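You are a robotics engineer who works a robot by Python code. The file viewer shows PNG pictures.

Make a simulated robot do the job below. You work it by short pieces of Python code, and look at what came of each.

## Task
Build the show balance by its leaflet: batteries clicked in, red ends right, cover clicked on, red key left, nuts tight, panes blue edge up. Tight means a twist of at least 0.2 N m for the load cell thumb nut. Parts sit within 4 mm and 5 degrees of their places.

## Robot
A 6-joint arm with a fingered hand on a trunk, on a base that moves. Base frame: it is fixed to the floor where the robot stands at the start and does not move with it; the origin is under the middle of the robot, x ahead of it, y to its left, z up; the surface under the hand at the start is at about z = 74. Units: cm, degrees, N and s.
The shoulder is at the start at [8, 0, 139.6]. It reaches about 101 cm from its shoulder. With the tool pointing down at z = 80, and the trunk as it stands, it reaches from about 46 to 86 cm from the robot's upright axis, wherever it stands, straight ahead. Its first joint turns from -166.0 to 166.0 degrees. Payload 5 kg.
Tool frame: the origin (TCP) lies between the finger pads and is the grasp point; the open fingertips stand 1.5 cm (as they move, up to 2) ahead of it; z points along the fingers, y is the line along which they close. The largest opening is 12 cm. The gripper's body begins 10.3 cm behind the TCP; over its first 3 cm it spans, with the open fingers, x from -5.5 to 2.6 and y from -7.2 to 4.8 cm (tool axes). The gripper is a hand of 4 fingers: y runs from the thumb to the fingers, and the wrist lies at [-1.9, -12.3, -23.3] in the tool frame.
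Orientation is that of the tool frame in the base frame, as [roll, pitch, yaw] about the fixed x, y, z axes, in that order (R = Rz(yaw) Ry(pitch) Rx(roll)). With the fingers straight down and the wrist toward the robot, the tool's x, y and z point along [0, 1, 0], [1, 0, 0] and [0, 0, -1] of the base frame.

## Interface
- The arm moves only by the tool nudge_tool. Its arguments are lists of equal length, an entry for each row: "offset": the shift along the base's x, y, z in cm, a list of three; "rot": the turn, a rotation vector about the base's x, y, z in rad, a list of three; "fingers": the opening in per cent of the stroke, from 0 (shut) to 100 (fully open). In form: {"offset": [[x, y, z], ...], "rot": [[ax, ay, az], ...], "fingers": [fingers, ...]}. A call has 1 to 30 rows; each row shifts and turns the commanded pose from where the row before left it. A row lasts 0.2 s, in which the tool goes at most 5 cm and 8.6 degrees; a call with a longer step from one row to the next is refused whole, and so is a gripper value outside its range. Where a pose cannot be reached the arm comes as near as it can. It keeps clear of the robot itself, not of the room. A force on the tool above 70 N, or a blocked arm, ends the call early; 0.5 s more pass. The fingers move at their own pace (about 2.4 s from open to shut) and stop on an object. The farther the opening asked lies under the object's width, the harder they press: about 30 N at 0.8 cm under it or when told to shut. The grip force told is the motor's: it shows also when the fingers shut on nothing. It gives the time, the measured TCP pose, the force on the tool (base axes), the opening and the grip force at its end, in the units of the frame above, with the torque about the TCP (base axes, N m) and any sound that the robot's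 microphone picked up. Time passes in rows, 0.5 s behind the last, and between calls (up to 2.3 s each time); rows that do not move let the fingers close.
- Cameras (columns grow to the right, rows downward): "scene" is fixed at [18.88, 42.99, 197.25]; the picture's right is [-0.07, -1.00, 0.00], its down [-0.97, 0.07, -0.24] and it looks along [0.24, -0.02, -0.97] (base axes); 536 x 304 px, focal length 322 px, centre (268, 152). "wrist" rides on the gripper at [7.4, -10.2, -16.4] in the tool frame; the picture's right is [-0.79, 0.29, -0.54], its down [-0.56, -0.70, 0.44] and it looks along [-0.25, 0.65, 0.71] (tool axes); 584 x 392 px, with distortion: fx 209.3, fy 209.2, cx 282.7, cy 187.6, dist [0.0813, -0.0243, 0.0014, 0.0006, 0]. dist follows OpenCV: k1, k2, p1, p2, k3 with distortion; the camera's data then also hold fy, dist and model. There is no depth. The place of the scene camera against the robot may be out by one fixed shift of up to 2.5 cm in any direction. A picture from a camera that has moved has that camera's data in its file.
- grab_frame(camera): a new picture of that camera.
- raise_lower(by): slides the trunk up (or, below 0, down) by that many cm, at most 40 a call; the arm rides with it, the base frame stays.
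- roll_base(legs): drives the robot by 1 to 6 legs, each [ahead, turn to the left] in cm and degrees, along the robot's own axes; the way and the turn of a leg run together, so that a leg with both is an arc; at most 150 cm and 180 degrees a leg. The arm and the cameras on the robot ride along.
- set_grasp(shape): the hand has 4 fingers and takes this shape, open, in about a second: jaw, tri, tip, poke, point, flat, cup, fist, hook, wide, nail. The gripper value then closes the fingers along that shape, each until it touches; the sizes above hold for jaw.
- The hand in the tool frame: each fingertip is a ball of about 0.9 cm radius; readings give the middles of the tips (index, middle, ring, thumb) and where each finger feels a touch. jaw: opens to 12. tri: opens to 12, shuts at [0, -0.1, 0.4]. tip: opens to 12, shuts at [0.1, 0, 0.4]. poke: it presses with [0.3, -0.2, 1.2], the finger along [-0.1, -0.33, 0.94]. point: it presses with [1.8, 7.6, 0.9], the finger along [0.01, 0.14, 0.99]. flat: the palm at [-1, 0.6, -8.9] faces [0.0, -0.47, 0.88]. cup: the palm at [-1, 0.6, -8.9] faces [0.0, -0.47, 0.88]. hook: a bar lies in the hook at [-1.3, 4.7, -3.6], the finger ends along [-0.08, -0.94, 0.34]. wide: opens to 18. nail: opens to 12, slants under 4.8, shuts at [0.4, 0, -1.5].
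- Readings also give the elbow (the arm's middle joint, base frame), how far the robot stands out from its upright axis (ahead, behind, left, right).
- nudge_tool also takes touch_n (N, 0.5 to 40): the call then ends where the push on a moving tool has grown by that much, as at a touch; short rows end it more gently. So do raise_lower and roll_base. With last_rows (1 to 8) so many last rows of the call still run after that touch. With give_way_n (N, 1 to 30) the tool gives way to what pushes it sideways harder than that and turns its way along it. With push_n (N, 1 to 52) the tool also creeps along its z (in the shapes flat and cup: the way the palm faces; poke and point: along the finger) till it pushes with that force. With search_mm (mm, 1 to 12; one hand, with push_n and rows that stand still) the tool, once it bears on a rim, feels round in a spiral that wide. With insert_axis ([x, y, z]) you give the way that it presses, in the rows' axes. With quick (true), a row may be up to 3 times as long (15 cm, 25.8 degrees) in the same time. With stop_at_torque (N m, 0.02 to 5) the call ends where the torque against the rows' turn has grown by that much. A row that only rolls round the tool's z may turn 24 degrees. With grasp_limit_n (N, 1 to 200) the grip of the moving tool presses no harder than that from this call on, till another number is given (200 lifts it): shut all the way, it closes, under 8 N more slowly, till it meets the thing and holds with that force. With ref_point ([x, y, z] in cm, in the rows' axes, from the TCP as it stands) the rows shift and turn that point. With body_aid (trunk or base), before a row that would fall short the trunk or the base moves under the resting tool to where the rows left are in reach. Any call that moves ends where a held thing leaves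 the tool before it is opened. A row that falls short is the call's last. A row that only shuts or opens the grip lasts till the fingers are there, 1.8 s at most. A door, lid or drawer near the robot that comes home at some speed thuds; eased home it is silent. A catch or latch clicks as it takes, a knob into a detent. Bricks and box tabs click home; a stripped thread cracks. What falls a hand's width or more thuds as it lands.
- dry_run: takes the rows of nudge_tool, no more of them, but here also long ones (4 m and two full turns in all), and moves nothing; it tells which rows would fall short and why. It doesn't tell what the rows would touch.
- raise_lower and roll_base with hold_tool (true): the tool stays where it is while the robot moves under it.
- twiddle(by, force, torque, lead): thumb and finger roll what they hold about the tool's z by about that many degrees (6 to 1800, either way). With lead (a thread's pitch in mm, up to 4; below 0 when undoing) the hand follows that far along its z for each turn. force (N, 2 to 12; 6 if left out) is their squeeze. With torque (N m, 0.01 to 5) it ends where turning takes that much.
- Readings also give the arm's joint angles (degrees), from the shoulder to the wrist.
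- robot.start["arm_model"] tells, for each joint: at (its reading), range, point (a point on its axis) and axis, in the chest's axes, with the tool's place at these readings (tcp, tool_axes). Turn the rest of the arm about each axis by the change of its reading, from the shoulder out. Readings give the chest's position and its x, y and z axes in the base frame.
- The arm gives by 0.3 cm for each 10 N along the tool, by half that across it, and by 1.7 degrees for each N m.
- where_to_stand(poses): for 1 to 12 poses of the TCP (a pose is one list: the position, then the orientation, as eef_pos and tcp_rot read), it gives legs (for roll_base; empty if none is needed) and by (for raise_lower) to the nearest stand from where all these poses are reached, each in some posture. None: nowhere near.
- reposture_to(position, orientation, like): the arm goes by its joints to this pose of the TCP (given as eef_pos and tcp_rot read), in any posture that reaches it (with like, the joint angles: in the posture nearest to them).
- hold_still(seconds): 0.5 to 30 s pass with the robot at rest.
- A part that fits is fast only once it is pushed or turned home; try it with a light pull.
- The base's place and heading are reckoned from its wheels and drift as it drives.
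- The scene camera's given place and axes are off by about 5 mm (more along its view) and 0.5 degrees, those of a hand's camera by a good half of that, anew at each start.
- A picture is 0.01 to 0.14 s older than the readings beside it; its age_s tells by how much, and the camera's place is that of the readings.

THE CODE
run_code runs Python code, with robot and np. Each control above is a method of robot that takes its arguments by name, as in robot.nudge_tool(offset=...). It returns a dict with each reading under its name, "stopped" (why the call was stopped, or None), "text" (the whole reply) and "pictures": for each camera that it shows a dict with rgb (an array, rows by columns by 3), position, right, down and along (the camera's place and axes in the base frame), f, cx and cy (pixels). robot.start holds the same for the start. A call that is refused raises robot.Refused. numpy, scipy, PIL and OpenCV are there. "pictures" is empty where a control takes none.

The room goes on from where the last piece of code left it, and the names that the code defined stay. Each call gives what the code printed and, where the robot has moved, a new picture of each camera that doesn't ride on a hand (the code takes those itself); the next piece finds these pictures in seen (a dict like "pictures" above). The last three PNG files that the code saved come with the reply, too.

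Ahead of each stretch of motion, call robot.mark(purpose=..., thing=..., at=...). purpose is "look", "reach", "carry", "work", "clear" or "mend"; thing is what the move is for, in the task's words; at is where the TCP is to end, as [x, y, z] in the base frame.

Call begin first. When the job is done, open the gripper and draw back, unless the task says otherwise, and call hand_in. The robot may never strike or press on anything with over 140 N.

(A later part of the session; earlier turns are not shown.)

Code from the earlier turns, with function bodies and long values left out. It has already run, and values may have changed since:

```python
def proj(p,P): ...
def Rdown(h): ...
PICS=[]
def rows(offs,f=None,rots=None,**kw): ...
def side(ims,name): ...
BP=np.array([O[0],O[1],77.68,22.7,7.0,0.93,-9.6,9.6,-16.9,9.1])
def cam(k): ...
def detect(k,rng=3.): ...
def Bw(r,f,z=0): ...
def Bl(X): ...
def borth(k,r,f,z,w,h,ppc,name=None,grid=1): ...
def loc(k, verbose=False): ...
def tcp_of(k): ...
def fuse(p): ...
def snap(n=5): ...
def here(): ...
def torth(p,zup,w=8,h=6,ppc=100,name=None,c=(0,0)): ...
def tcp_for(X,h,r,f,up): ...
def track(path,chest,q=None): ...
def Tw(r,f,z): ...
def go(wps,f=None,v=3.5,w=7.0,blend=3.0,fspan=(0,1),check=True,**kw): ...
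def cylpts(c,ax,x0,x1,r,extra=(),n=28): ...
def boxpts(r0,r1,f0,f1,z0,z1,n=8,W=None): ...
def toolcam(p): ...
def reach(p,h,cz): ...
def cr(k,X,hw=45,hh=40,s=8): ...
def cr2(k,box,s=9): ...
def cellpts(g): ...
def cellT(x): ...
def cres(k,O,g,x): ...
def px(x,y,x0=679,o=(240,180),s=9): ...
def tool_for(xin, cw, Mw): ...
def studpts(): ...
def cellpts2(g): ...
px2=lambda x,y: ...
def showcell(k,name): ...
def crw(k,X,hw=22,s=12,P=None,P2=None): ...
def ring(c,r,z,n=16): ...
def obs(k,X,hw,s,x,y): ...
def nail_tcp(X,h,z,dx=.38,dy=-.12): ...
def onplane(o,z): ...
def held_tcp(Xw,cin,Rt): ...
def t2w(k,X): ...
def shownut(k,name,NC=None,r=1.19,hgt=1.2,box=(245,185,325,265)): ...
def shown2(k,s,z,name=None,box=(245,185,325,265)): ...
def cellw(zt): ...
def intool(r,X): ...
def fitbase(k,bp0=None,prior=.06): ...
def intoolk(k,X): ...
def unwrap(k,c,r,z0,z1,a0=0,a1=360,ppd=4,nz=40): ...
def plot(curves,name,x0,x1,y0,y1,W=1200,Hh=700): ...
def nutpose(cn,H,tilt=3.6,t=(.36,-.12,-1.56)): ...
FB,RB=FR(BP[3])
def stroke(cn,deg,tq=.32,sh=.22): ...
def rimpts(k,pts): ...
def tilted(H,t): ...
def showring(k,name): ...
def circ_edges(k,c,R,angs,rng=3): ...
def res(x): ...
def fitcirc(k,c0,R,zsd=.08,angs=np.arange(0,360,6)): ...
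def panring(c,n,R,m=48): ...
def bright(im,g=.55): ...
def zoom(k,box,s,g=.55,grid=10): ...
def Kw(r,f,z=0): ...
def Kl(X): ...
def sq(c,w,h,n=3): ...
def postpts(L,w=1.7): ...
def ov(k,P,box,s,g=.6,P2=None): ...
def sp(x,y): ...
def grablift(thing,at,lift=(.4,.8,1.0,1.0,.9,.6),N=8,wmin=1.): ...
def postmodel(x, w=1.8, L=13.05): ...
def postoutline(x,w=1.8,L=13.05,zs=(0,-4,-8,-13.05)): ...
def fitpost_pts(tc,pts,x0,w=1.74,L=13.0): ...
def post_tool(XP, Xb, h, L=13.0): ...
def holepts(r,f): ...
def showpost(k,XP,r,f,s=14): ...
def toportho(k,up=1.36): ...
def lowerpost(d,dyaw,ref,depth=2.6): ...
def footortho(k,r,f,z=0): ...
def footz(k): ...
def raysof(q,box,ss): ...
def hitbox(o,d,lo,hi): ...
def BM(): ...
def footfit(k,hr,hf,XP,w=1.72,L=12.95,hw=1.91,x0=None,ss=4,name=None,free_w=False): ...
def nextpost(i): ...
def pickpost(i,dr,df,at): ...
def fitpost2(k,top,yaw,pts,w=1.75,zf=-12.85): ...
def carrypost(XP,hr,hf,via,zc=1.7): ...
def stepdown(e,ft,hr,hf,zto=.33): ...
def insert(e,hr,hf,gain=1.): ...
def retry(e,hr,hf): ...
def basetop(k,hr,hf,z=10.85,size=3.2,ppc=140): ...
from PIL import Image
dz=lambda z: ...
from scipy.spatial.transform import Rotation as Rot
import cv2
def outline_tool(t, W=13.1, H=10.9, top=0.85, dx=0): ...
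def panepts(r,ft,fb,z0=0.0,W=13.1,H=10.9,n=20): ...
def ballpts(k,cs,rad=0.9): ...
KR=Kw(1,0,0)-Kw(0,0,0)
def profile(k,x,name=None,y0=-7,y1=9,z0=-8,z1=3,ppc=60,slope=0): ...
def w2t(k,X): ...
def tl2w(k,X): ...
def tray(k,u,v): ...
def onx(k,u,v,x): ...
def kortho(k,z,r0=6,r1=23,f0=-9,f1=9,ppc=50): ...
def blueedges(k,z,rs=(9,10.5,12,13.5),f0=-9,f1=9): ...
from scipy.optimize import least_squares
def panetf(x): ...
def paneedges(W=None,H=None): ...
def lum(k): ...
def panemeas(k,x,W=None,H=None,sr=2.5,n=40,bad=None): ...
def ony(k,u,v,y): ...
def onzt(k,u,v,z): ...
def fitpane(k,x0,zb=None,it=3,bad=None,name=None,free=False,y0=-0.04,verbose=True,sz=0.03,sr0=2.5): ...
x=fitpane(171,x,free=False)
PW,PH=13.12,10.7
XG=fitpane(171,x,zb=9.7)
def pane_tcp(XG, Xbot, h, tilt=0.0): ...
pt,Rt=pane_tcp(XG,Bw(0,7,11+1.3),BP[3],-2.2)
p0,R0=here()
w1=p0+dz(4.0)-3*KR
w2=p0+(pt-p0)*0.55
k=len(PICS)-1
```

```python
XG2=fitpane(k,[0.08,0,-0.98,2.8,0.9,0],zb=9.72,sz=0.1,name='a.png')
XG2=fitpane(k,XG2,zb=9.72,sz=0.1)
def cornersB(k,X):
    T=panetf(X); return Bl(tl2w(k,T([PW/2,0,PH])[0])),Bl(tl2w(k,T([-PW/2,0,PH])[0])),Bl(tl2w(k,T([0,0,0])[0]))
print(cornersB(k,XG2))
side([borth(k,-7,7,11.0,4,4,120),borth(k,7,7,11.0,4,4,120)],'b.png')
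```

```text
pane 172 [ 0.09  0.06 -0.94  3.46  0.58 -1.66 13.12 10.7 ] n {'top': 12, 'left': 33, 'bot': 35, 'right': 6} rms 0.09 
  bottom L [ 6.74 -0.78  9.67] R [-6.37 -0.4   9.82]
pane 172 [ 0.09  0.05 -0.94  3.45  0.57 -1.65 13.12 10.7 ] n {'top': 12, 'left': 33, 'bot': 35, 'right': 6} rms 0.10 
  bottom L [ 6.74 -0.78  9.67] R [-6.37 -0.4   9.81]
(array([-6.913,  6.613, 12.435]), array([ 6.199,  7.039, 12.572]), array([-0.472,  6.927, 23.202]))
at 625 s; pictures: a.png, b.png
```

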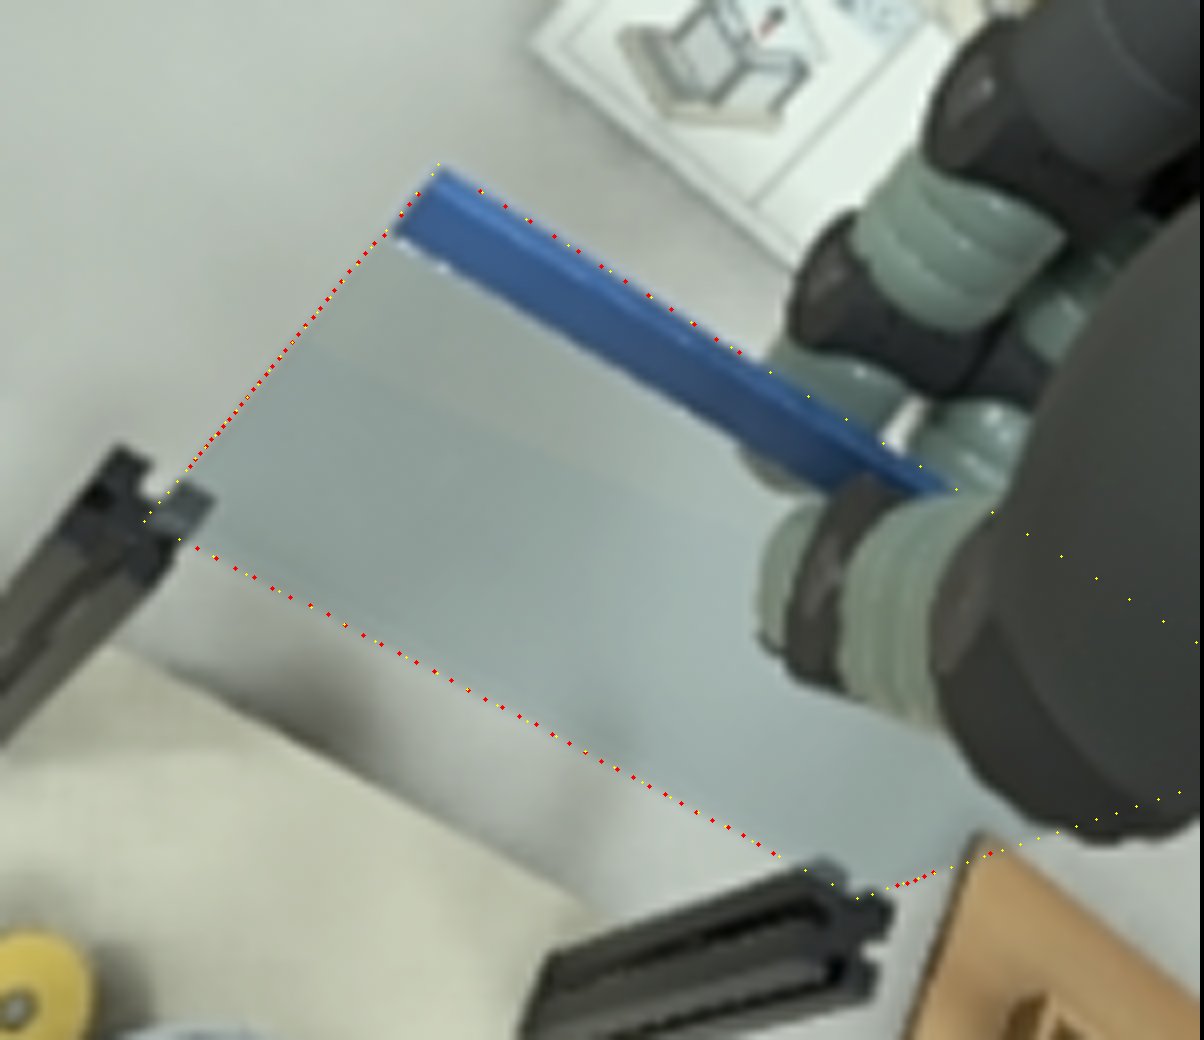

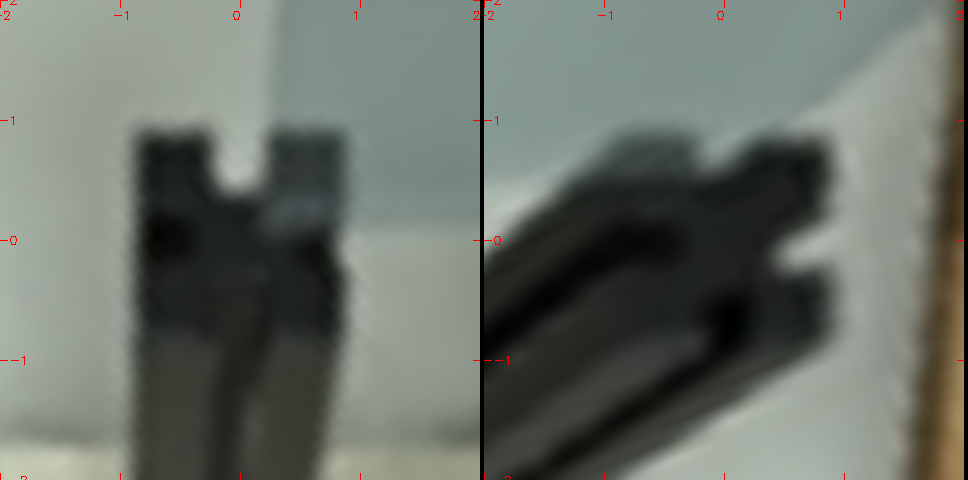

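```python
def toolR(k):
    o=tl2w(k,np.zeros(3)); return o,np.array([tl2w(k,e)-o for e in np.eye(3)]).T
def pane_delta(k,X,Lw,Rw_dir_h,tilt,lean=0.0):
    # move so that the left (+x) bottom corner comes to Lw, heading h, in-plane tilt
    o,Rc=toolR(k)
    Rp=Rdown(Rw_dir_h)@Rot.from_rotvec([np.radians(lean),0,0]).as_matrix()@Rot.from_rotvec([0,np.radians(tilt),0]).as_matrix()
    Rt=Rp@Rot.from_rotvec(np.radians(X[3:6])).as_matrix().T
    pt=Lw-Rt@panetf(X)([PW/2,0,PH])[0]
    return pt-o,Rot.from_matrix(Rt@Rc.T).as_rotvec()
d,rv=pane_delta(k,XG2,Bw(-6.48,7.04,11.45),BP[3]-0.17,-2.4)
print(d,np.degrees(rv))
r=rows([np.r_[d[:2]*0.5,d[2]*0.15],np.r_[d[:2]*0.5,d[2]*0.25],dz(d[2]*0.3),dz(d[2]*0.3),dz(0)],0,rots=[rv/2,rv/2,np.zeros(3),np.zeros(3),np.zeros(3)])
snap(9);k=len(PICS)-1
loc(k)
XG2=fitpane(k,XG2,zb=9.72,sz=0.1,name='a.png')
print(cornersB(k,XG2))
side([borth(k,-7,7,11.0,4,4,120),borth(k,7,7,11.0,4,4,120)],'b.png')
```

```text
[ 0.142 -0.079 -0.783] [-1.42  -1.243 -2.014]
t626.5 pos [57.14, 33.83, 99.48] h 21.3 z [0.075, -0.025, -0.997] F [0.5, 0.7, -1.2] M [0.01, 0.04, 0.02] w 0.1 gf 14.7 stop: None
    fingertips: [[1.03, 0.69, 0.38], [-1.13, 0.71, 0.42], [-3.35, -0.35, -7.8], [0.0, -0.99, 0.38]]
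    touch: [[1.06, 0.07, 0.37], [-1.06, 0.02, 0.37], -, [-0.02, -0.18, 0.28]]
    joints allow a turn about the tool's z of: [100.0, -160.0]
pic 173
loc 173 [-0.007 -0.022  0.027 -0.012  0.005  0.024] 35 rms 0.45
pane 173 [ 0.06  0.04 -0.99  3.31  0.53 -1.46 13.12 10.7 ] n {'top': 12, 'left': 36, 'bot': 34, 'right': 8} rms 0.12 
  bottom L [ 6.71 -0.74  9.63] R [-6.4  -0.41  9.76]
(array([-6.477,  7.068, 11.579]), array([ 6.631,  6.978, 12.135]), array([-0.376,  7.006, 22.547]))
at 627 s; pictures: scene, a.png, b.png
```

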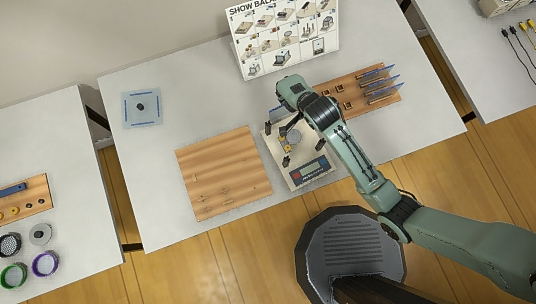

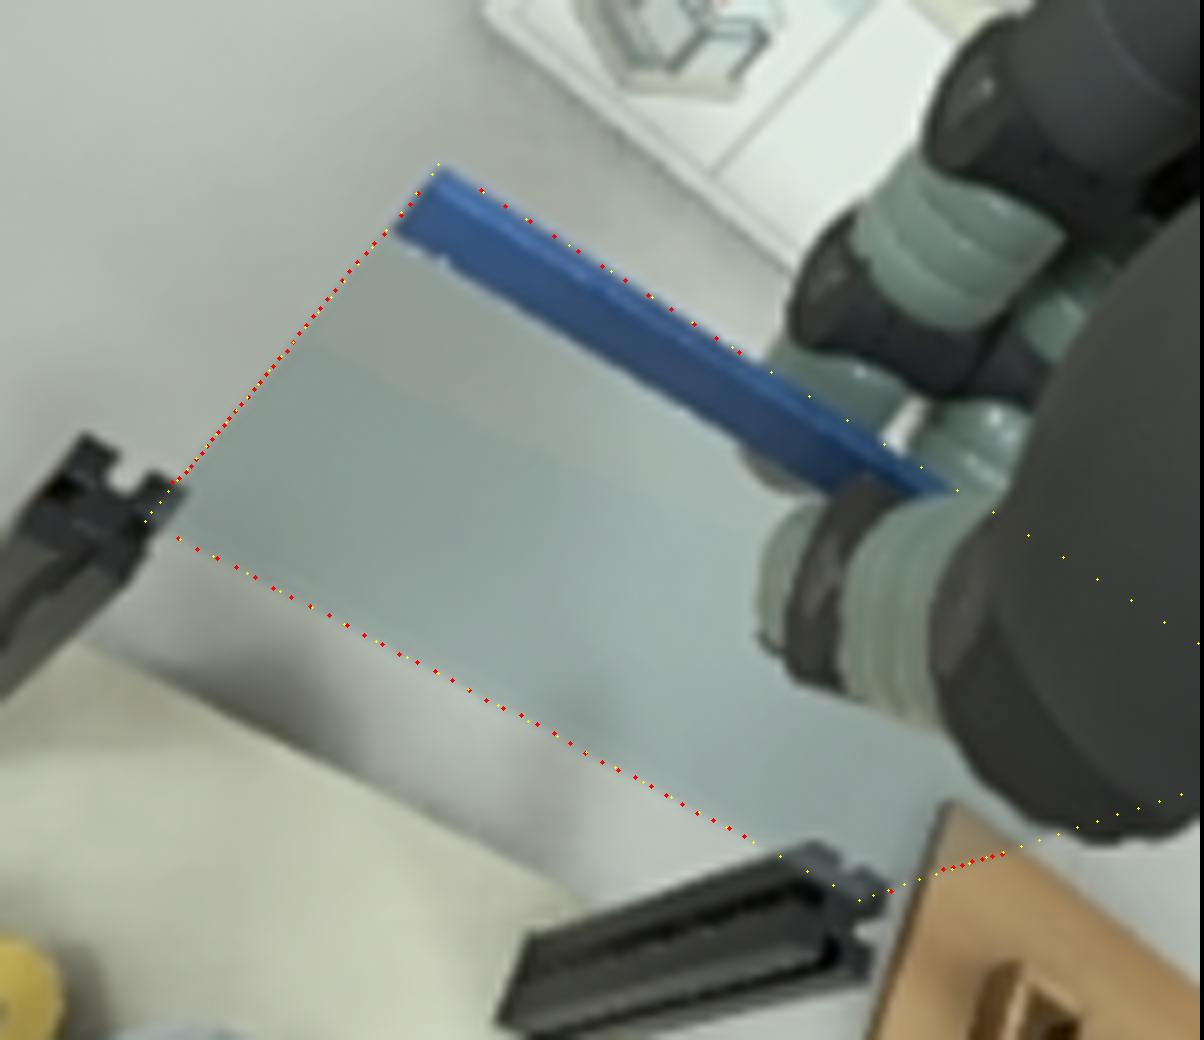

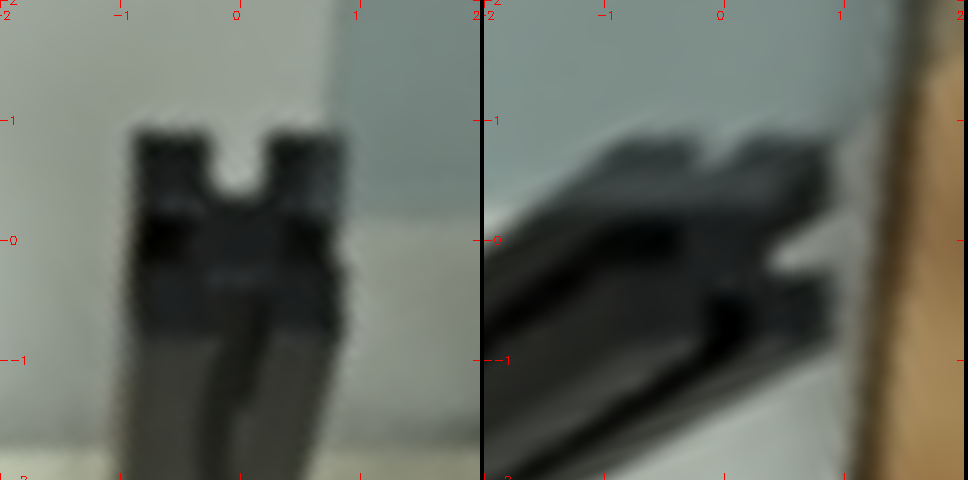

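```python
def look(X,name='a.png',posts=((-7,7),(7,7)),zb=9.72,zt=11.0):
    snap(9);k=len(PICS)-1
    loc(k)
    X=fitpane(k,X,zb=zb,sz=0.1,name=name)
    print('corners',[c.round(2) for c in cornersB(k,X)])
    side([borth(k,a,b,zt,4,4,120) for a,b in posts],'b.png')
    return k,X
r=rows([dz(-0.15)-0.015*FB]*2+[dz(-0.15)]*4,0,touch_n=2.5)
k,XG2=look(XG2)
```

```text
t628.1 pos [57.09, 33.8, 98.39] h 21.3 z [0.075, -0.025, -0.997] F [0.0, 0.5, -0.6] M [0.01, -0.01, -0.02] w 0.1 gf 15.0 stop: None
    fingertips: [[1.03, 0.69, 0.38], [-1.13, 0.71, 0.42], [-3.35, -0.35, -7.8], [0.0, -0.99, 0.38]]
    touch: [[1.09, 0.11, 0.38], [-1.12, 0.15, 0.28], -, [-0.03, -0.22, 0.29]]
    joints allow a turn about the tool's z of: [100.0, -160.0]
pic 174
loc 174 [ 0.026 -0.005  0.085 -0.01  -0.012 -0.004] 35 rms 0.52
pane 174 [ 0.09  0.03 -0.96  3.57 -0.13 -0.58 13.12 10.7 ] n {'top': 12, 'left': 31, 'bot': 31, 'right': 7} rms 0.11 
  bottom L [ 6.62 -0.7   9.73] R [-6.5  -0.57  9.71]
corners [array([-6.38,  7.1 , 10.5 ]), array([ 6.72,  6.8 , 11.2 ]), array([-0.4 ,  6.98, 21.53])]
at 628 s; pictures: scene, a.png, b.png
```

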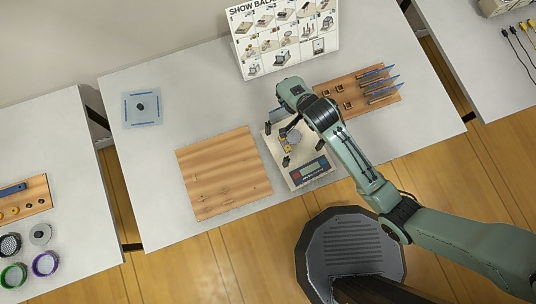

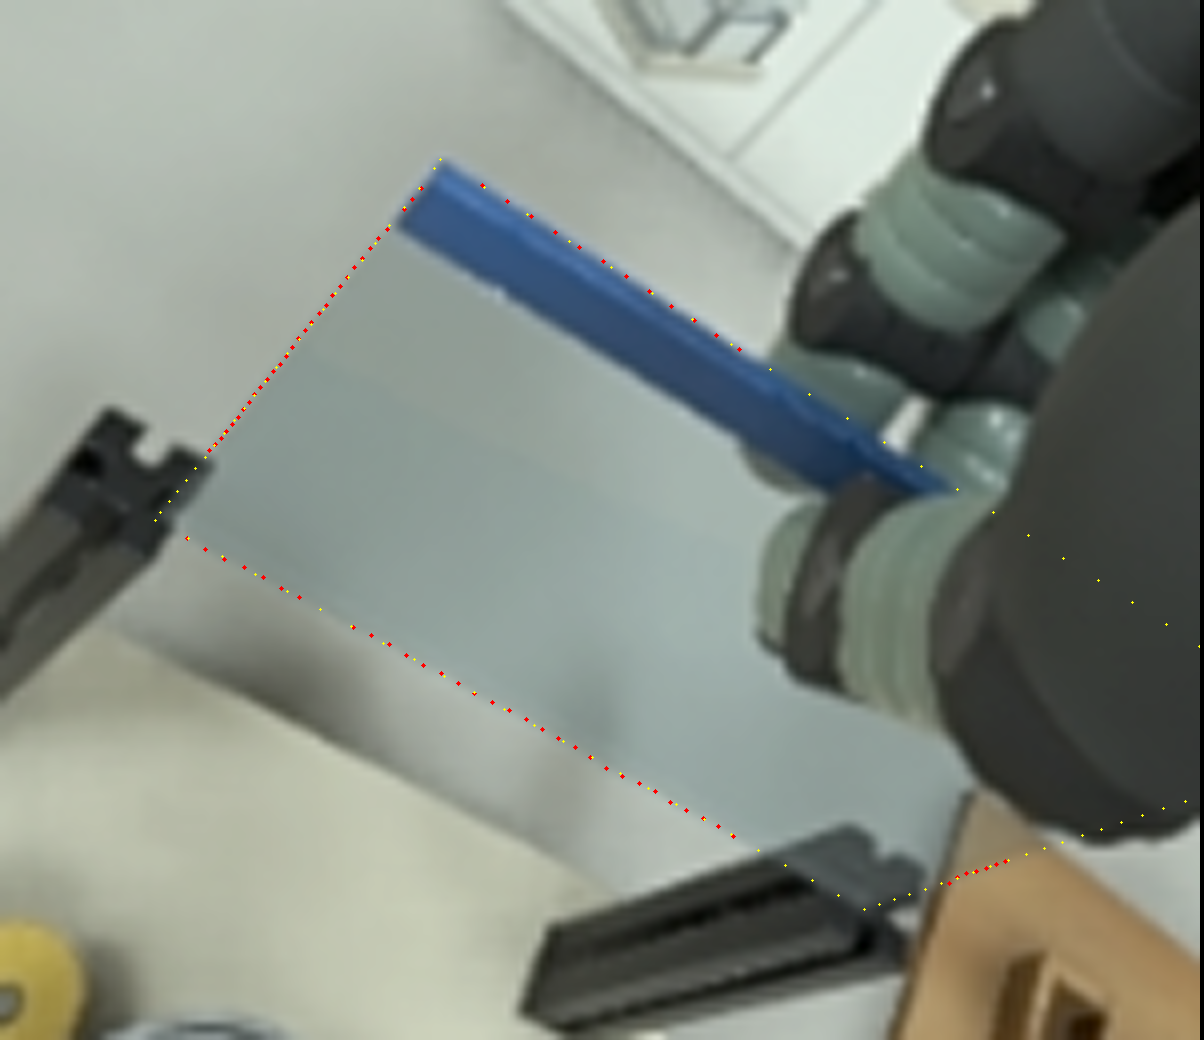

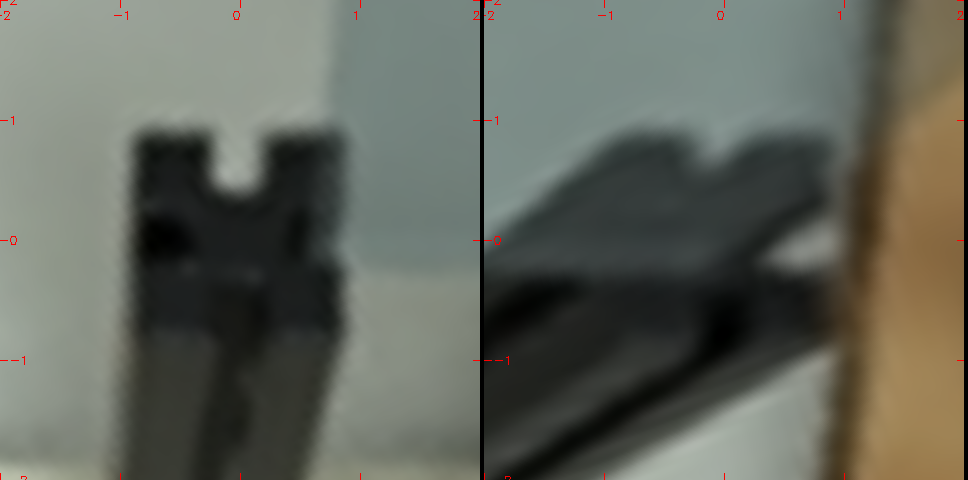

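```python
def cdelta(k,X,Ln,Rn):
    # small move that takes the bottom corners to Ln,Rn (base-frame r,f,z; the right one sets heading and tilt)
    cl,cr_,ct=cornersB(k,X)
    a=Bw(*cr_)-Bw(*cl); b=Bw(*Rn)-Bw(*Ln); a/=np.linalg.norm(a); b/=np.linalg.norm(b)
    rv=np.cross(a,b); Rm=Rot.from_rotvec(rv).as_matrix()
    o,_=toolR(k)
    return Bw(*Ln)+Rm@(o-Bw(*cl))-o,rv
cl,cr_,ct=cornersB(k,XG2)
d,rv=cdelta(k,XG2,(-6.57,7.07,cl[2]),(6.53,7.0,cr_[2]))
print(d,np.degrees(rv))
r=rows([d/2,d/2,dz(0)],0,rots=[rv/2,rv/2,np.zeros(3)])
k,XG2=look(XG2)
```

```text
[ 0.005  0.212 -0.   ] [-0.021  0.051  1.025]
t628.8 pos [57.03, 33.86, 98.48] h 22.3 z [0.077, -0.023, -0.997] F [0.2, -0.1, -0.8] M [-0.06, 0.01, 0.02] w 0.1 gf 14.7 stop: None
    fingertips: [[1.03, 0.69, 0.38], [-1.13, 0.71, 0.42], [-3.35, -0.35, -7.8], [0.0, -0.99, 0.38]]
    touch: [[1.12, 0.09, 0.4], [-1.12, 0.12, 0.34], -, [-0.05, -0.21, 0.29]]
    joints allow a turn about the tool's z of: [100.0, -150.0]
pic 175
loc 175 [ 0.093 -0.039  0.075 -0.016 -0.028 -0.047] 36 rms 0.52
pane 175 [ 0.08  0.01 -0.91  3.73 -0.26 -0.45 13.12 10.7 ] n {'top': 12, 'left': 31, 'bot': 34, 'right': 4} rms 0.10 
  bottom L [ 6.59 -0.74  9.8 ] R [-6.53 -0.63  9.74]
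corners [array([-6.49,  7.09, 10.48]), array([ 6.61,  6.97, 11.21]), array([-0.54,  7.06, 21.52])]
at 629 s; pictures: scene, a.png, b.png
```

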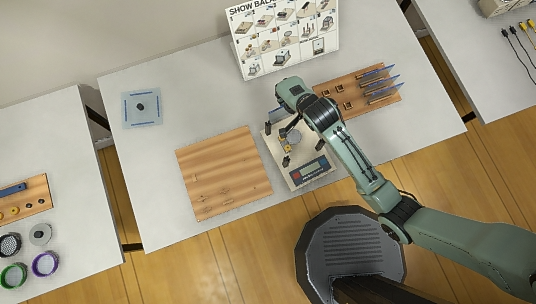

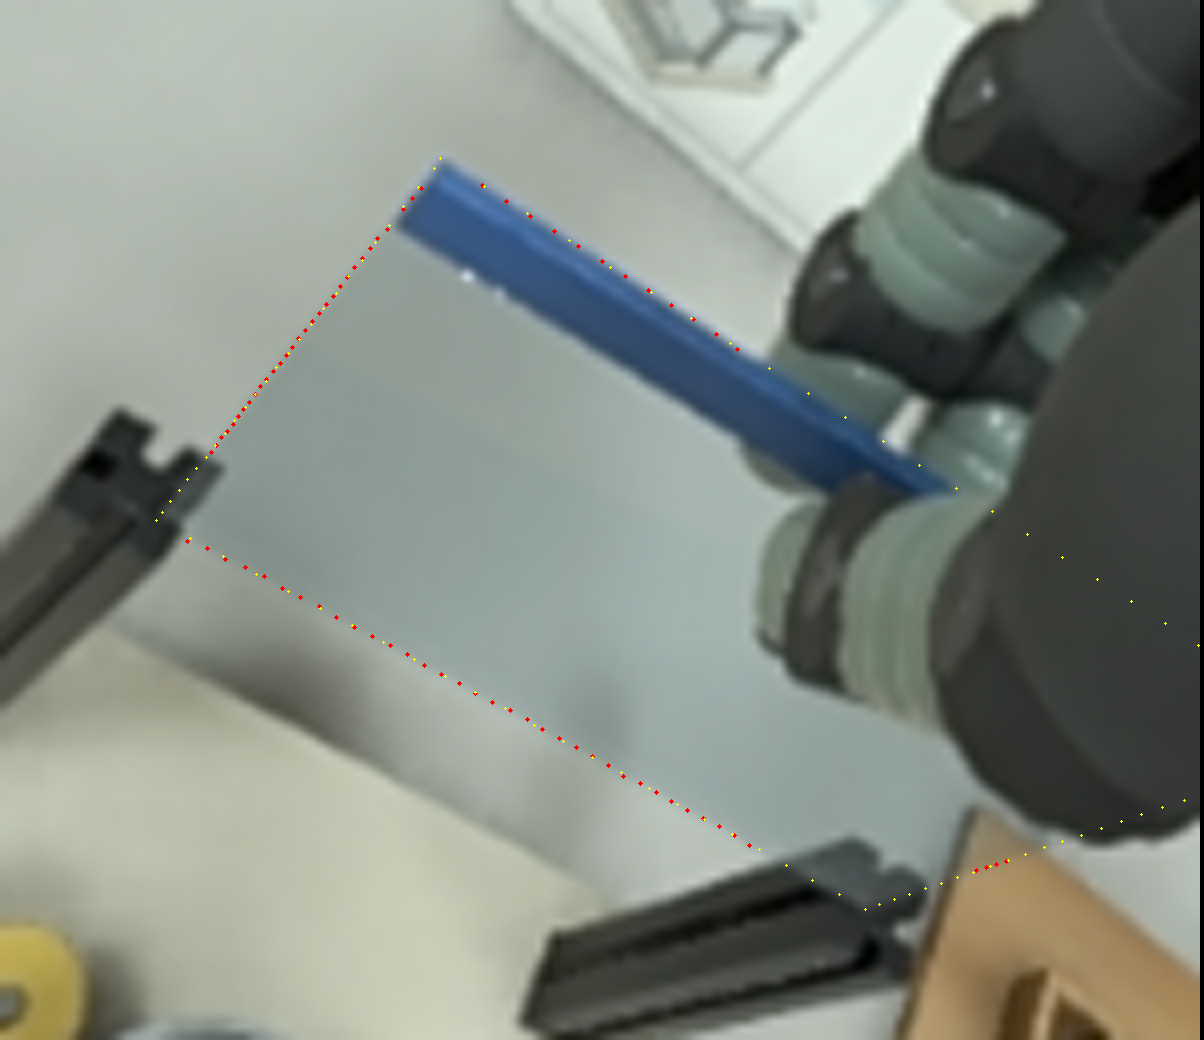

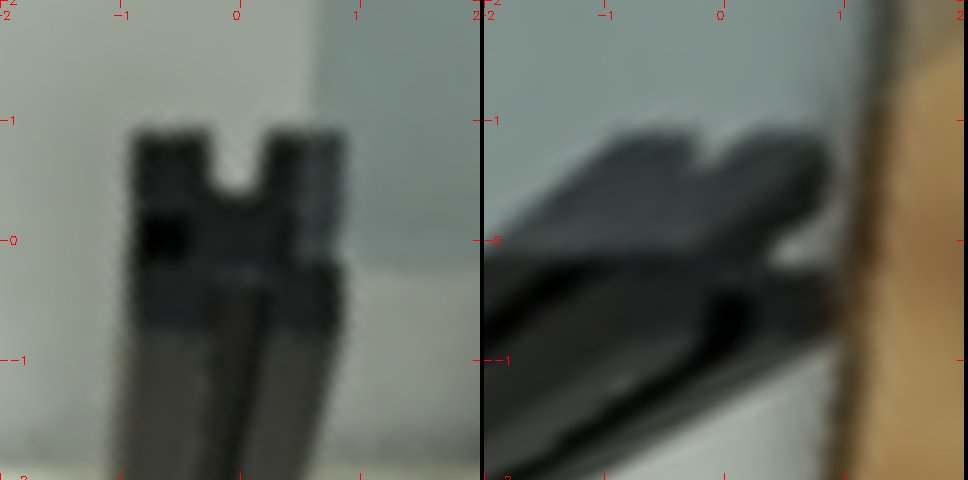

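```python
d=-0.12*RB+0.04*FB
r=rows([d,dz(-0.08)]+[dz(-0.15)]*5,0,touch_n=2.5)
k,XG2=look(XG2)
```

```text
t630.5 pos [57.17, 34.09, 97.68] h 22.2 z [0.073, -0.023, -0.997] F [0.0, 0.9, -0.3] M [-0.02, -0.02, 0.0] w 0.1 gf 15.2 stop: None
    fingertips: [[1.03, 0.69, 0.38], [-1.13, 0.71, 0.42], [-3.35, -0.35, -7.8], [0.0, -0.99, 0.38]]
    touch: [[1.07, 0.15, 0.37], [-1.15, 0.1, 0.39], -, [-0.02, -0.23, 0.35]]
    joints allow a turn about the tool's z of: [130.0, -150.0]
pic 176
loc 176 [-0.011  0.069  0.08   0.007  0.004  0.01 ] 34 rms 0.47
pane 176 [ 0.06  0.06 -0.98  3.82 -0.33 -0.65 13.12 10.7 ] n {'top': 12, 'left': 29, 'bot': 28, 'right': 2} rms 0.16 
  bottom L [ 6.55 -0.73  9.74] R [-6.57 -0.58  9.66]
corners [array([-6.65,  7.08,  9.75]), array([ 6.45,  7.  , 10.47]), array([-0.68,  7.13, 20.79])]
at 631 s; pictures: scene, a.png, b.png
```

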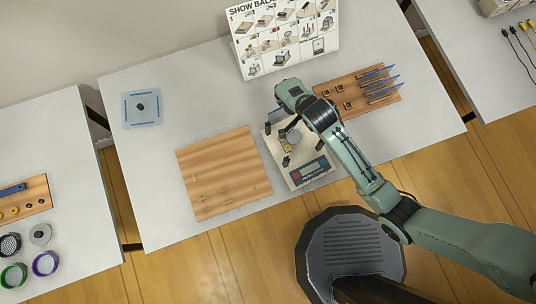

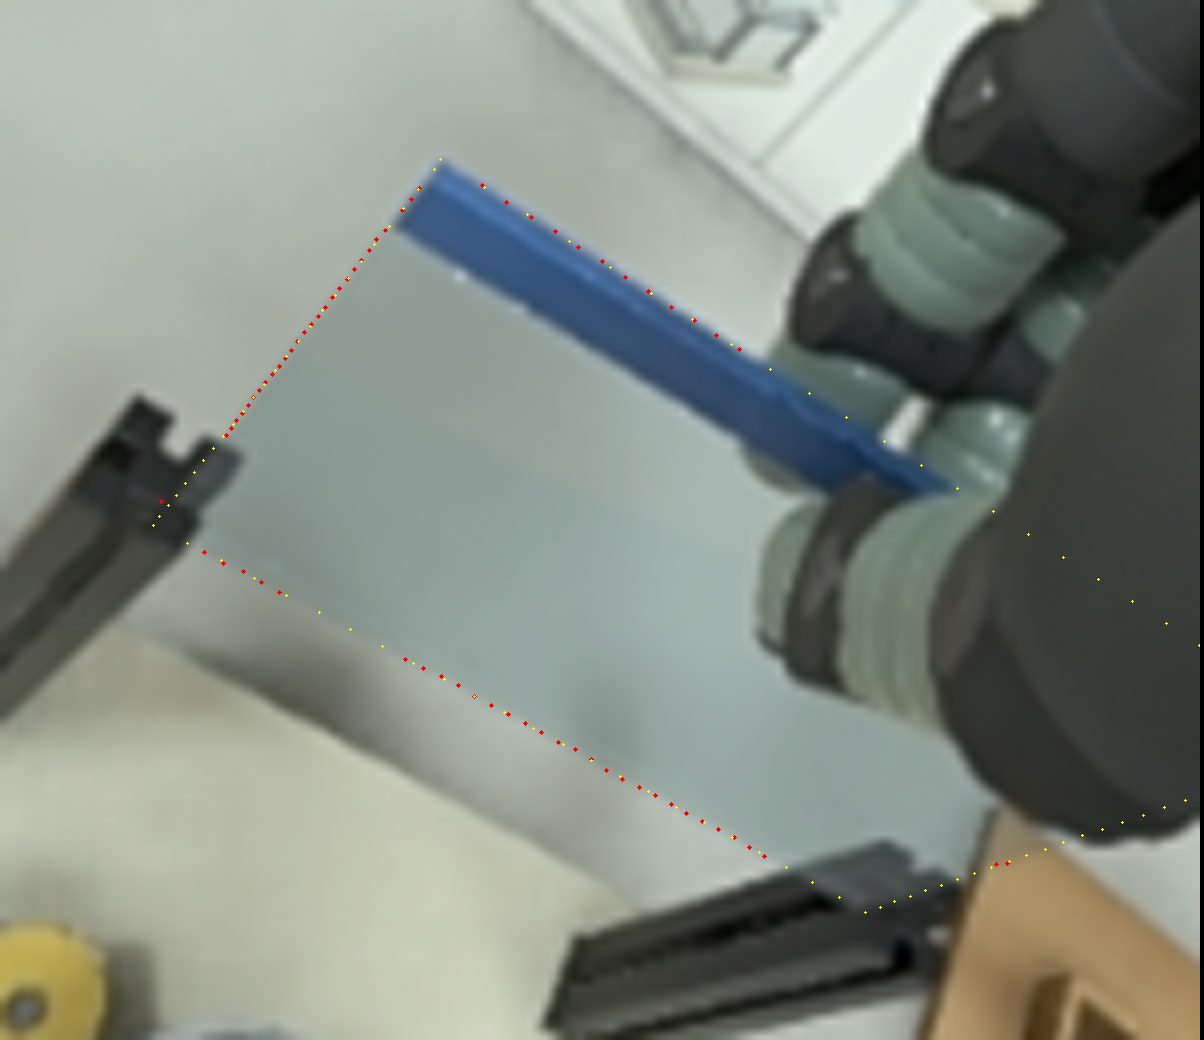

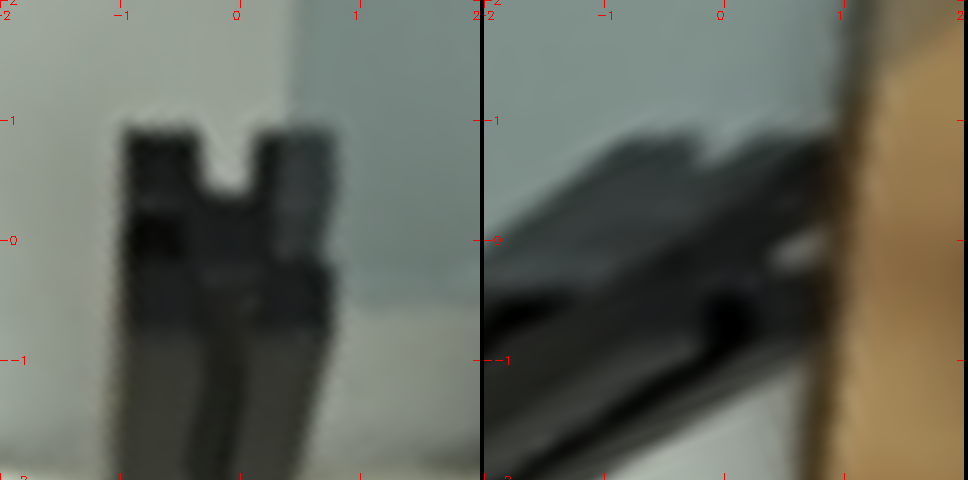

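```python
def slide(k,X,Lrf,h,zl=8.3,touch=4,extra=0.2):
    d,rv=pane_delta(k,X,Bw(Lrf[0],Lrf[1],zl),h,0.0)
    print(d.round(2),np.degrees(rv).round(2))
    n=4; rest=zl-1.0; m=int(np.ceil(rest/0.5))
    offs=[d/n]*n+[dz(-rest/m)]*m+[dz(-0.3)]*2+[dz(-(0.4+extra)/4)]*4
    return rows(offs,0,rots=[rv/n]*n+[np.zeros(3)]*(len(offs)-n),touch_n=touch)
r=slide(k,XG2,(-6.56,7.03),BP[3]-0.1)
k,XG2=look(XG2)
Image.fromarray(PICS[k]['rgb']).resize((1168,784),Image.BICUBIC).save('w.png')
```

```text
[ 0.15 -0.62 -1.8 ] [3.07 0.8  0.27]
t636.2 pos [57.32, 33.47, 87.69] h 22.4 z [0.063, 0.03, -0.998] F [0.2, 0.7, 0.0] M [0.02, 0.02, 0.0] w 0.11 gf 14.6 stop: stopped in row 25: the force on the tool changed by as much as was asked; the commanded pose now lies on the row's line, as far along as the tool got
    fingertips: [[1.03, 0.69, 0.38], [-1.13, 0.71, 0.42], [-3.35, -0.35, -7.8], [0.0, -1.03, 0.29]]
    touch: [[1.09, 0.11, 0.44], [-1.05, 0.07, 0.39], -, [0.1, -0.14, 0.24]]
    joints allow a turn about the tool's z of: [110.0, -110.0]
    stopped in row 25: the force on the tool changed by as much as was asked; the commanded pose now lies on the row's line, as far along as the tool got
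pic 177
loc 177 [ 0.084 -0.01   0.014  0.001 -0.019  0.028] 18 rms 0.32
pane 177 [ 0.2   0.05 -0.93  4.53 -0.09 -0.41 13.12 10.7 ] n {'top': 11, 'left': 1, 'bot': 32, 'right': 0} rms 0.12 
  bottom L [ 6.74 -0.84  9.75] R [-6.38 -0.75  9.73]
corners [array([-6.69,  7.06,  0.06]), array([6.43, 7.02, 0.04]), array([-0.11,  7.13, 10.75])]
at 636 s; pictures: scene, a.png, b.png, w.png
```

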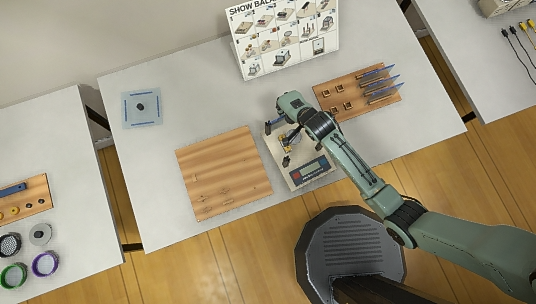

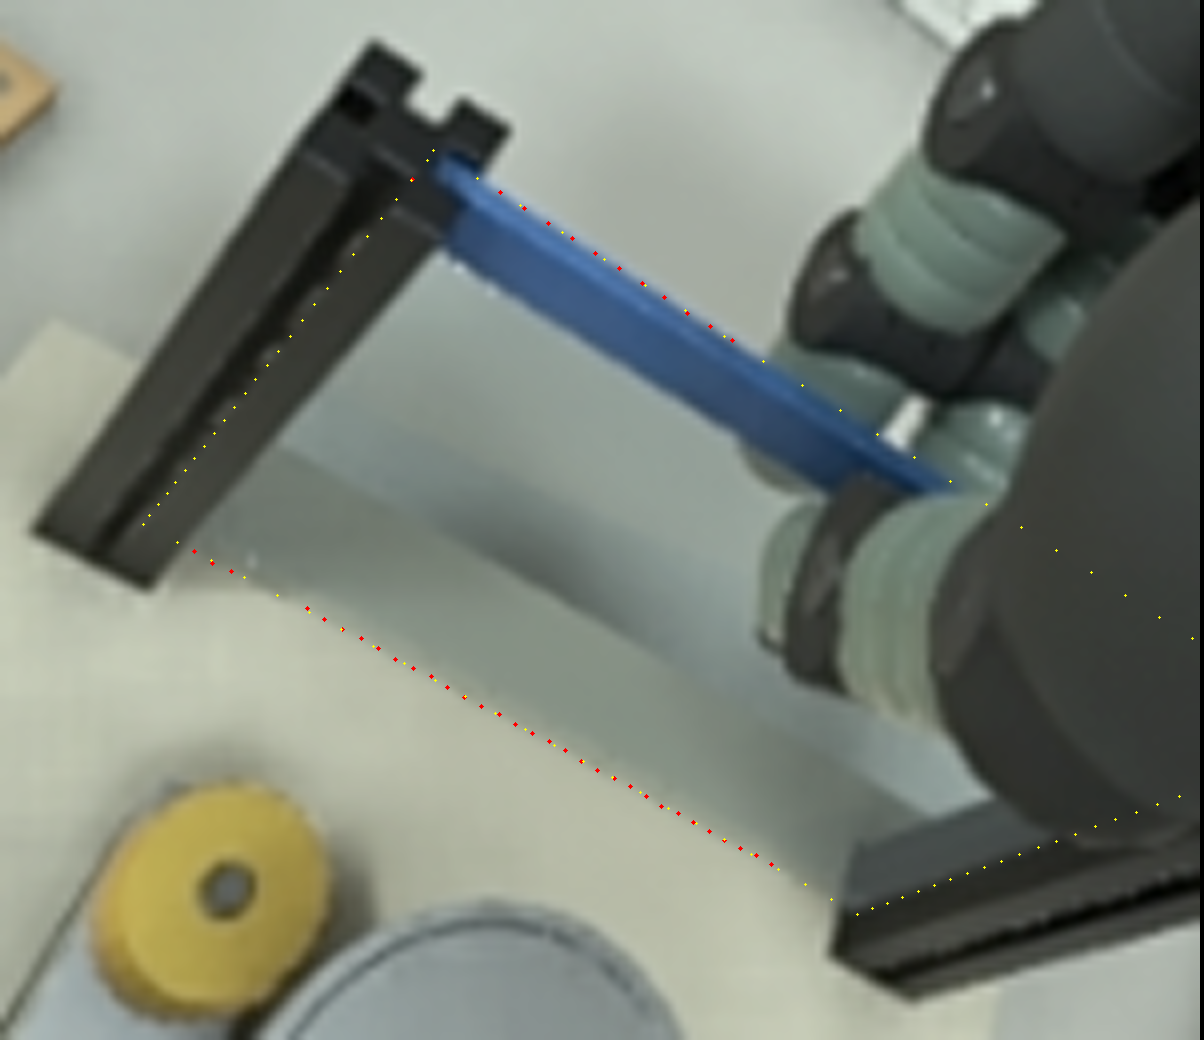

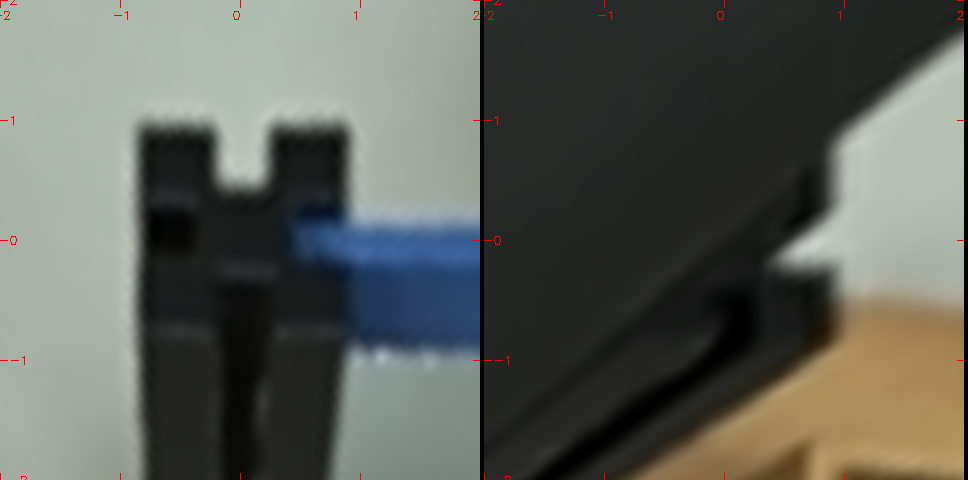

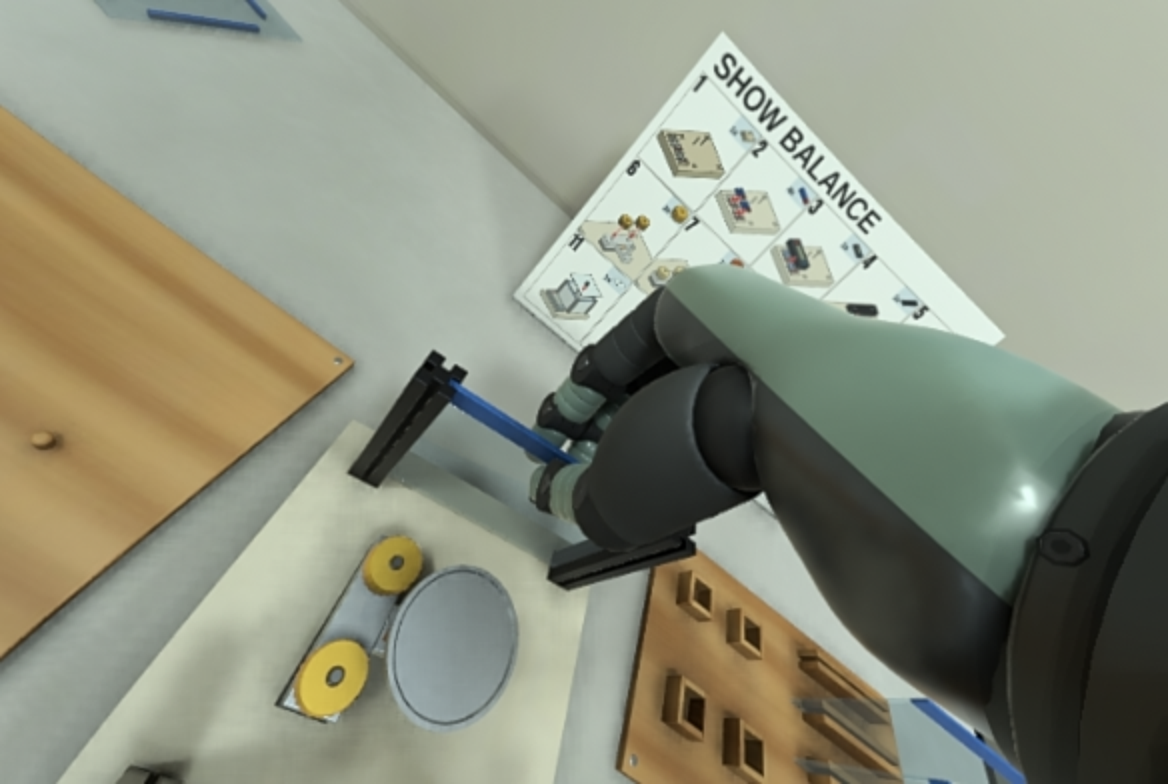

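```python
def release(thing,up=3.9):
    p0,R0=here()
    robot.mark(purpose='clear',thing=thing,at=(p0+dz(up)).round(1).tolist())
    rows([dz(0)]*2,[14,15])
def topane(f,thing,up=3.9,via=None):
    p0,R0=here()
    tg=Kw(14.48,f-0.05,0); tg[2]=84.5; hv=tg+dz(3.2)
    a=p0+dz(up)
    r=rows([dz(0.4),dz(0.9),dz(1.3),dz(up-2.6)],15)
    snap(5); kk=len(PICS)-1
    robot.mark(purpose='reach',thing=thing,at=tg.round(1).tolist())
    p0,R0=here()
    m=p0+(hv-p0)*0.6; m[2]=92.8
    wps=([] if via is None else via)+[(m,Rdown(17)),(hv+dz(1.2),Rdown(17)),(hv,Rdown(17))]
    r=go(wps,f=15,v=3.3,blend=1.5)
    snap(7);k=len(PICS)-1
    print(Kl(PICS[k]['tp']),PICS[k]['tips'])
    blueedges(k,10.67)
    side([zoom(k,(170,160,330,330),5,g=0.8),kortho(k,10.67,f0=int(f)-7,f1=int(f)+6)],'a.png')
    Image.fromarray(PICS[kk]['rgb']).resize((1168,784),Image.BICUBIC).save('w.png')
    return k
release('first pane')
k=topane(2.02,'second pane')
```

```text
t637.8 pos [57.14, 33.52, 87.69] h 22.4 z [0.063, 0.03, -0.998] F [-0.3, -0.1, 0.0] M [-0.01, -0.01, 0.02] w 1.99 gf 0.1 stop: None
    mean force: [-0.13, 0.1, 0.56]
    fingertips: [[1.1, 1.76, 0.48], [-1.08, 1.78, 0.29], [-3.35, -0.81, -6.69], [0.01, -1.83, 0.27]]
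    joints allow a turn about the tool's z of: [110.0, -110.0]
t638.9 pos [57.26, 33.48, 91.67] h 22.4 z [0.063, 0.03, -0.998] F [1.1, 0.4, 0.5] M [-0.01, -0.01, 0.0] w 2.0 gf 0.1 stop: None
    fingertips: [[1.1, 1.76, 0.48], [-1.08, 1.78, 0.29], [-3.2, -0.86, -6.6], [0.01, -1.83, 0.27]]
    joints allow a turn about the tool's z of: [120.0, -130.0]
pic 178
t642.3 pos [74.01, -3.23, 87.6] h 17.2 z [-0.005, 0.004, -1.0] F [0.1, 0.4, 0.8] M [0.01, 0.05, -0.01] w 2.0 gf 0.0 stop: None
    fingertips: [[1.1, 1.76, 0.48], [-1.08, 1.78, 0.29], [-3.2, -0.86, -6.6], [0.01, -1.83, 0.27]]
    joints allow a turn about the tool's z of: [100.0, -40.0]
pic 179
[14.425  1.859 12.763] [[1.1, 1.76, 0.48], [-1.08, 1.78, 0.29], [-3.2, -0.86, -6.6], [0.01, -1.83, 0.27]]
9 -6.36+ -5.94- -3.04+ -2.48- 1.24+ 2.02-
10.5 -6.36+ -5.94- -3.04+ -2.48- 1.22+ 2.0-
12 -6.36+ -5.96- -3.04+ -2.48- 1.2+ 2.0-
13.5 -6.36+ -5.98- -3.0+ -2.52- 1.22+ 1.98-
at 642 s; pictures: scene, a.png, w.png
```

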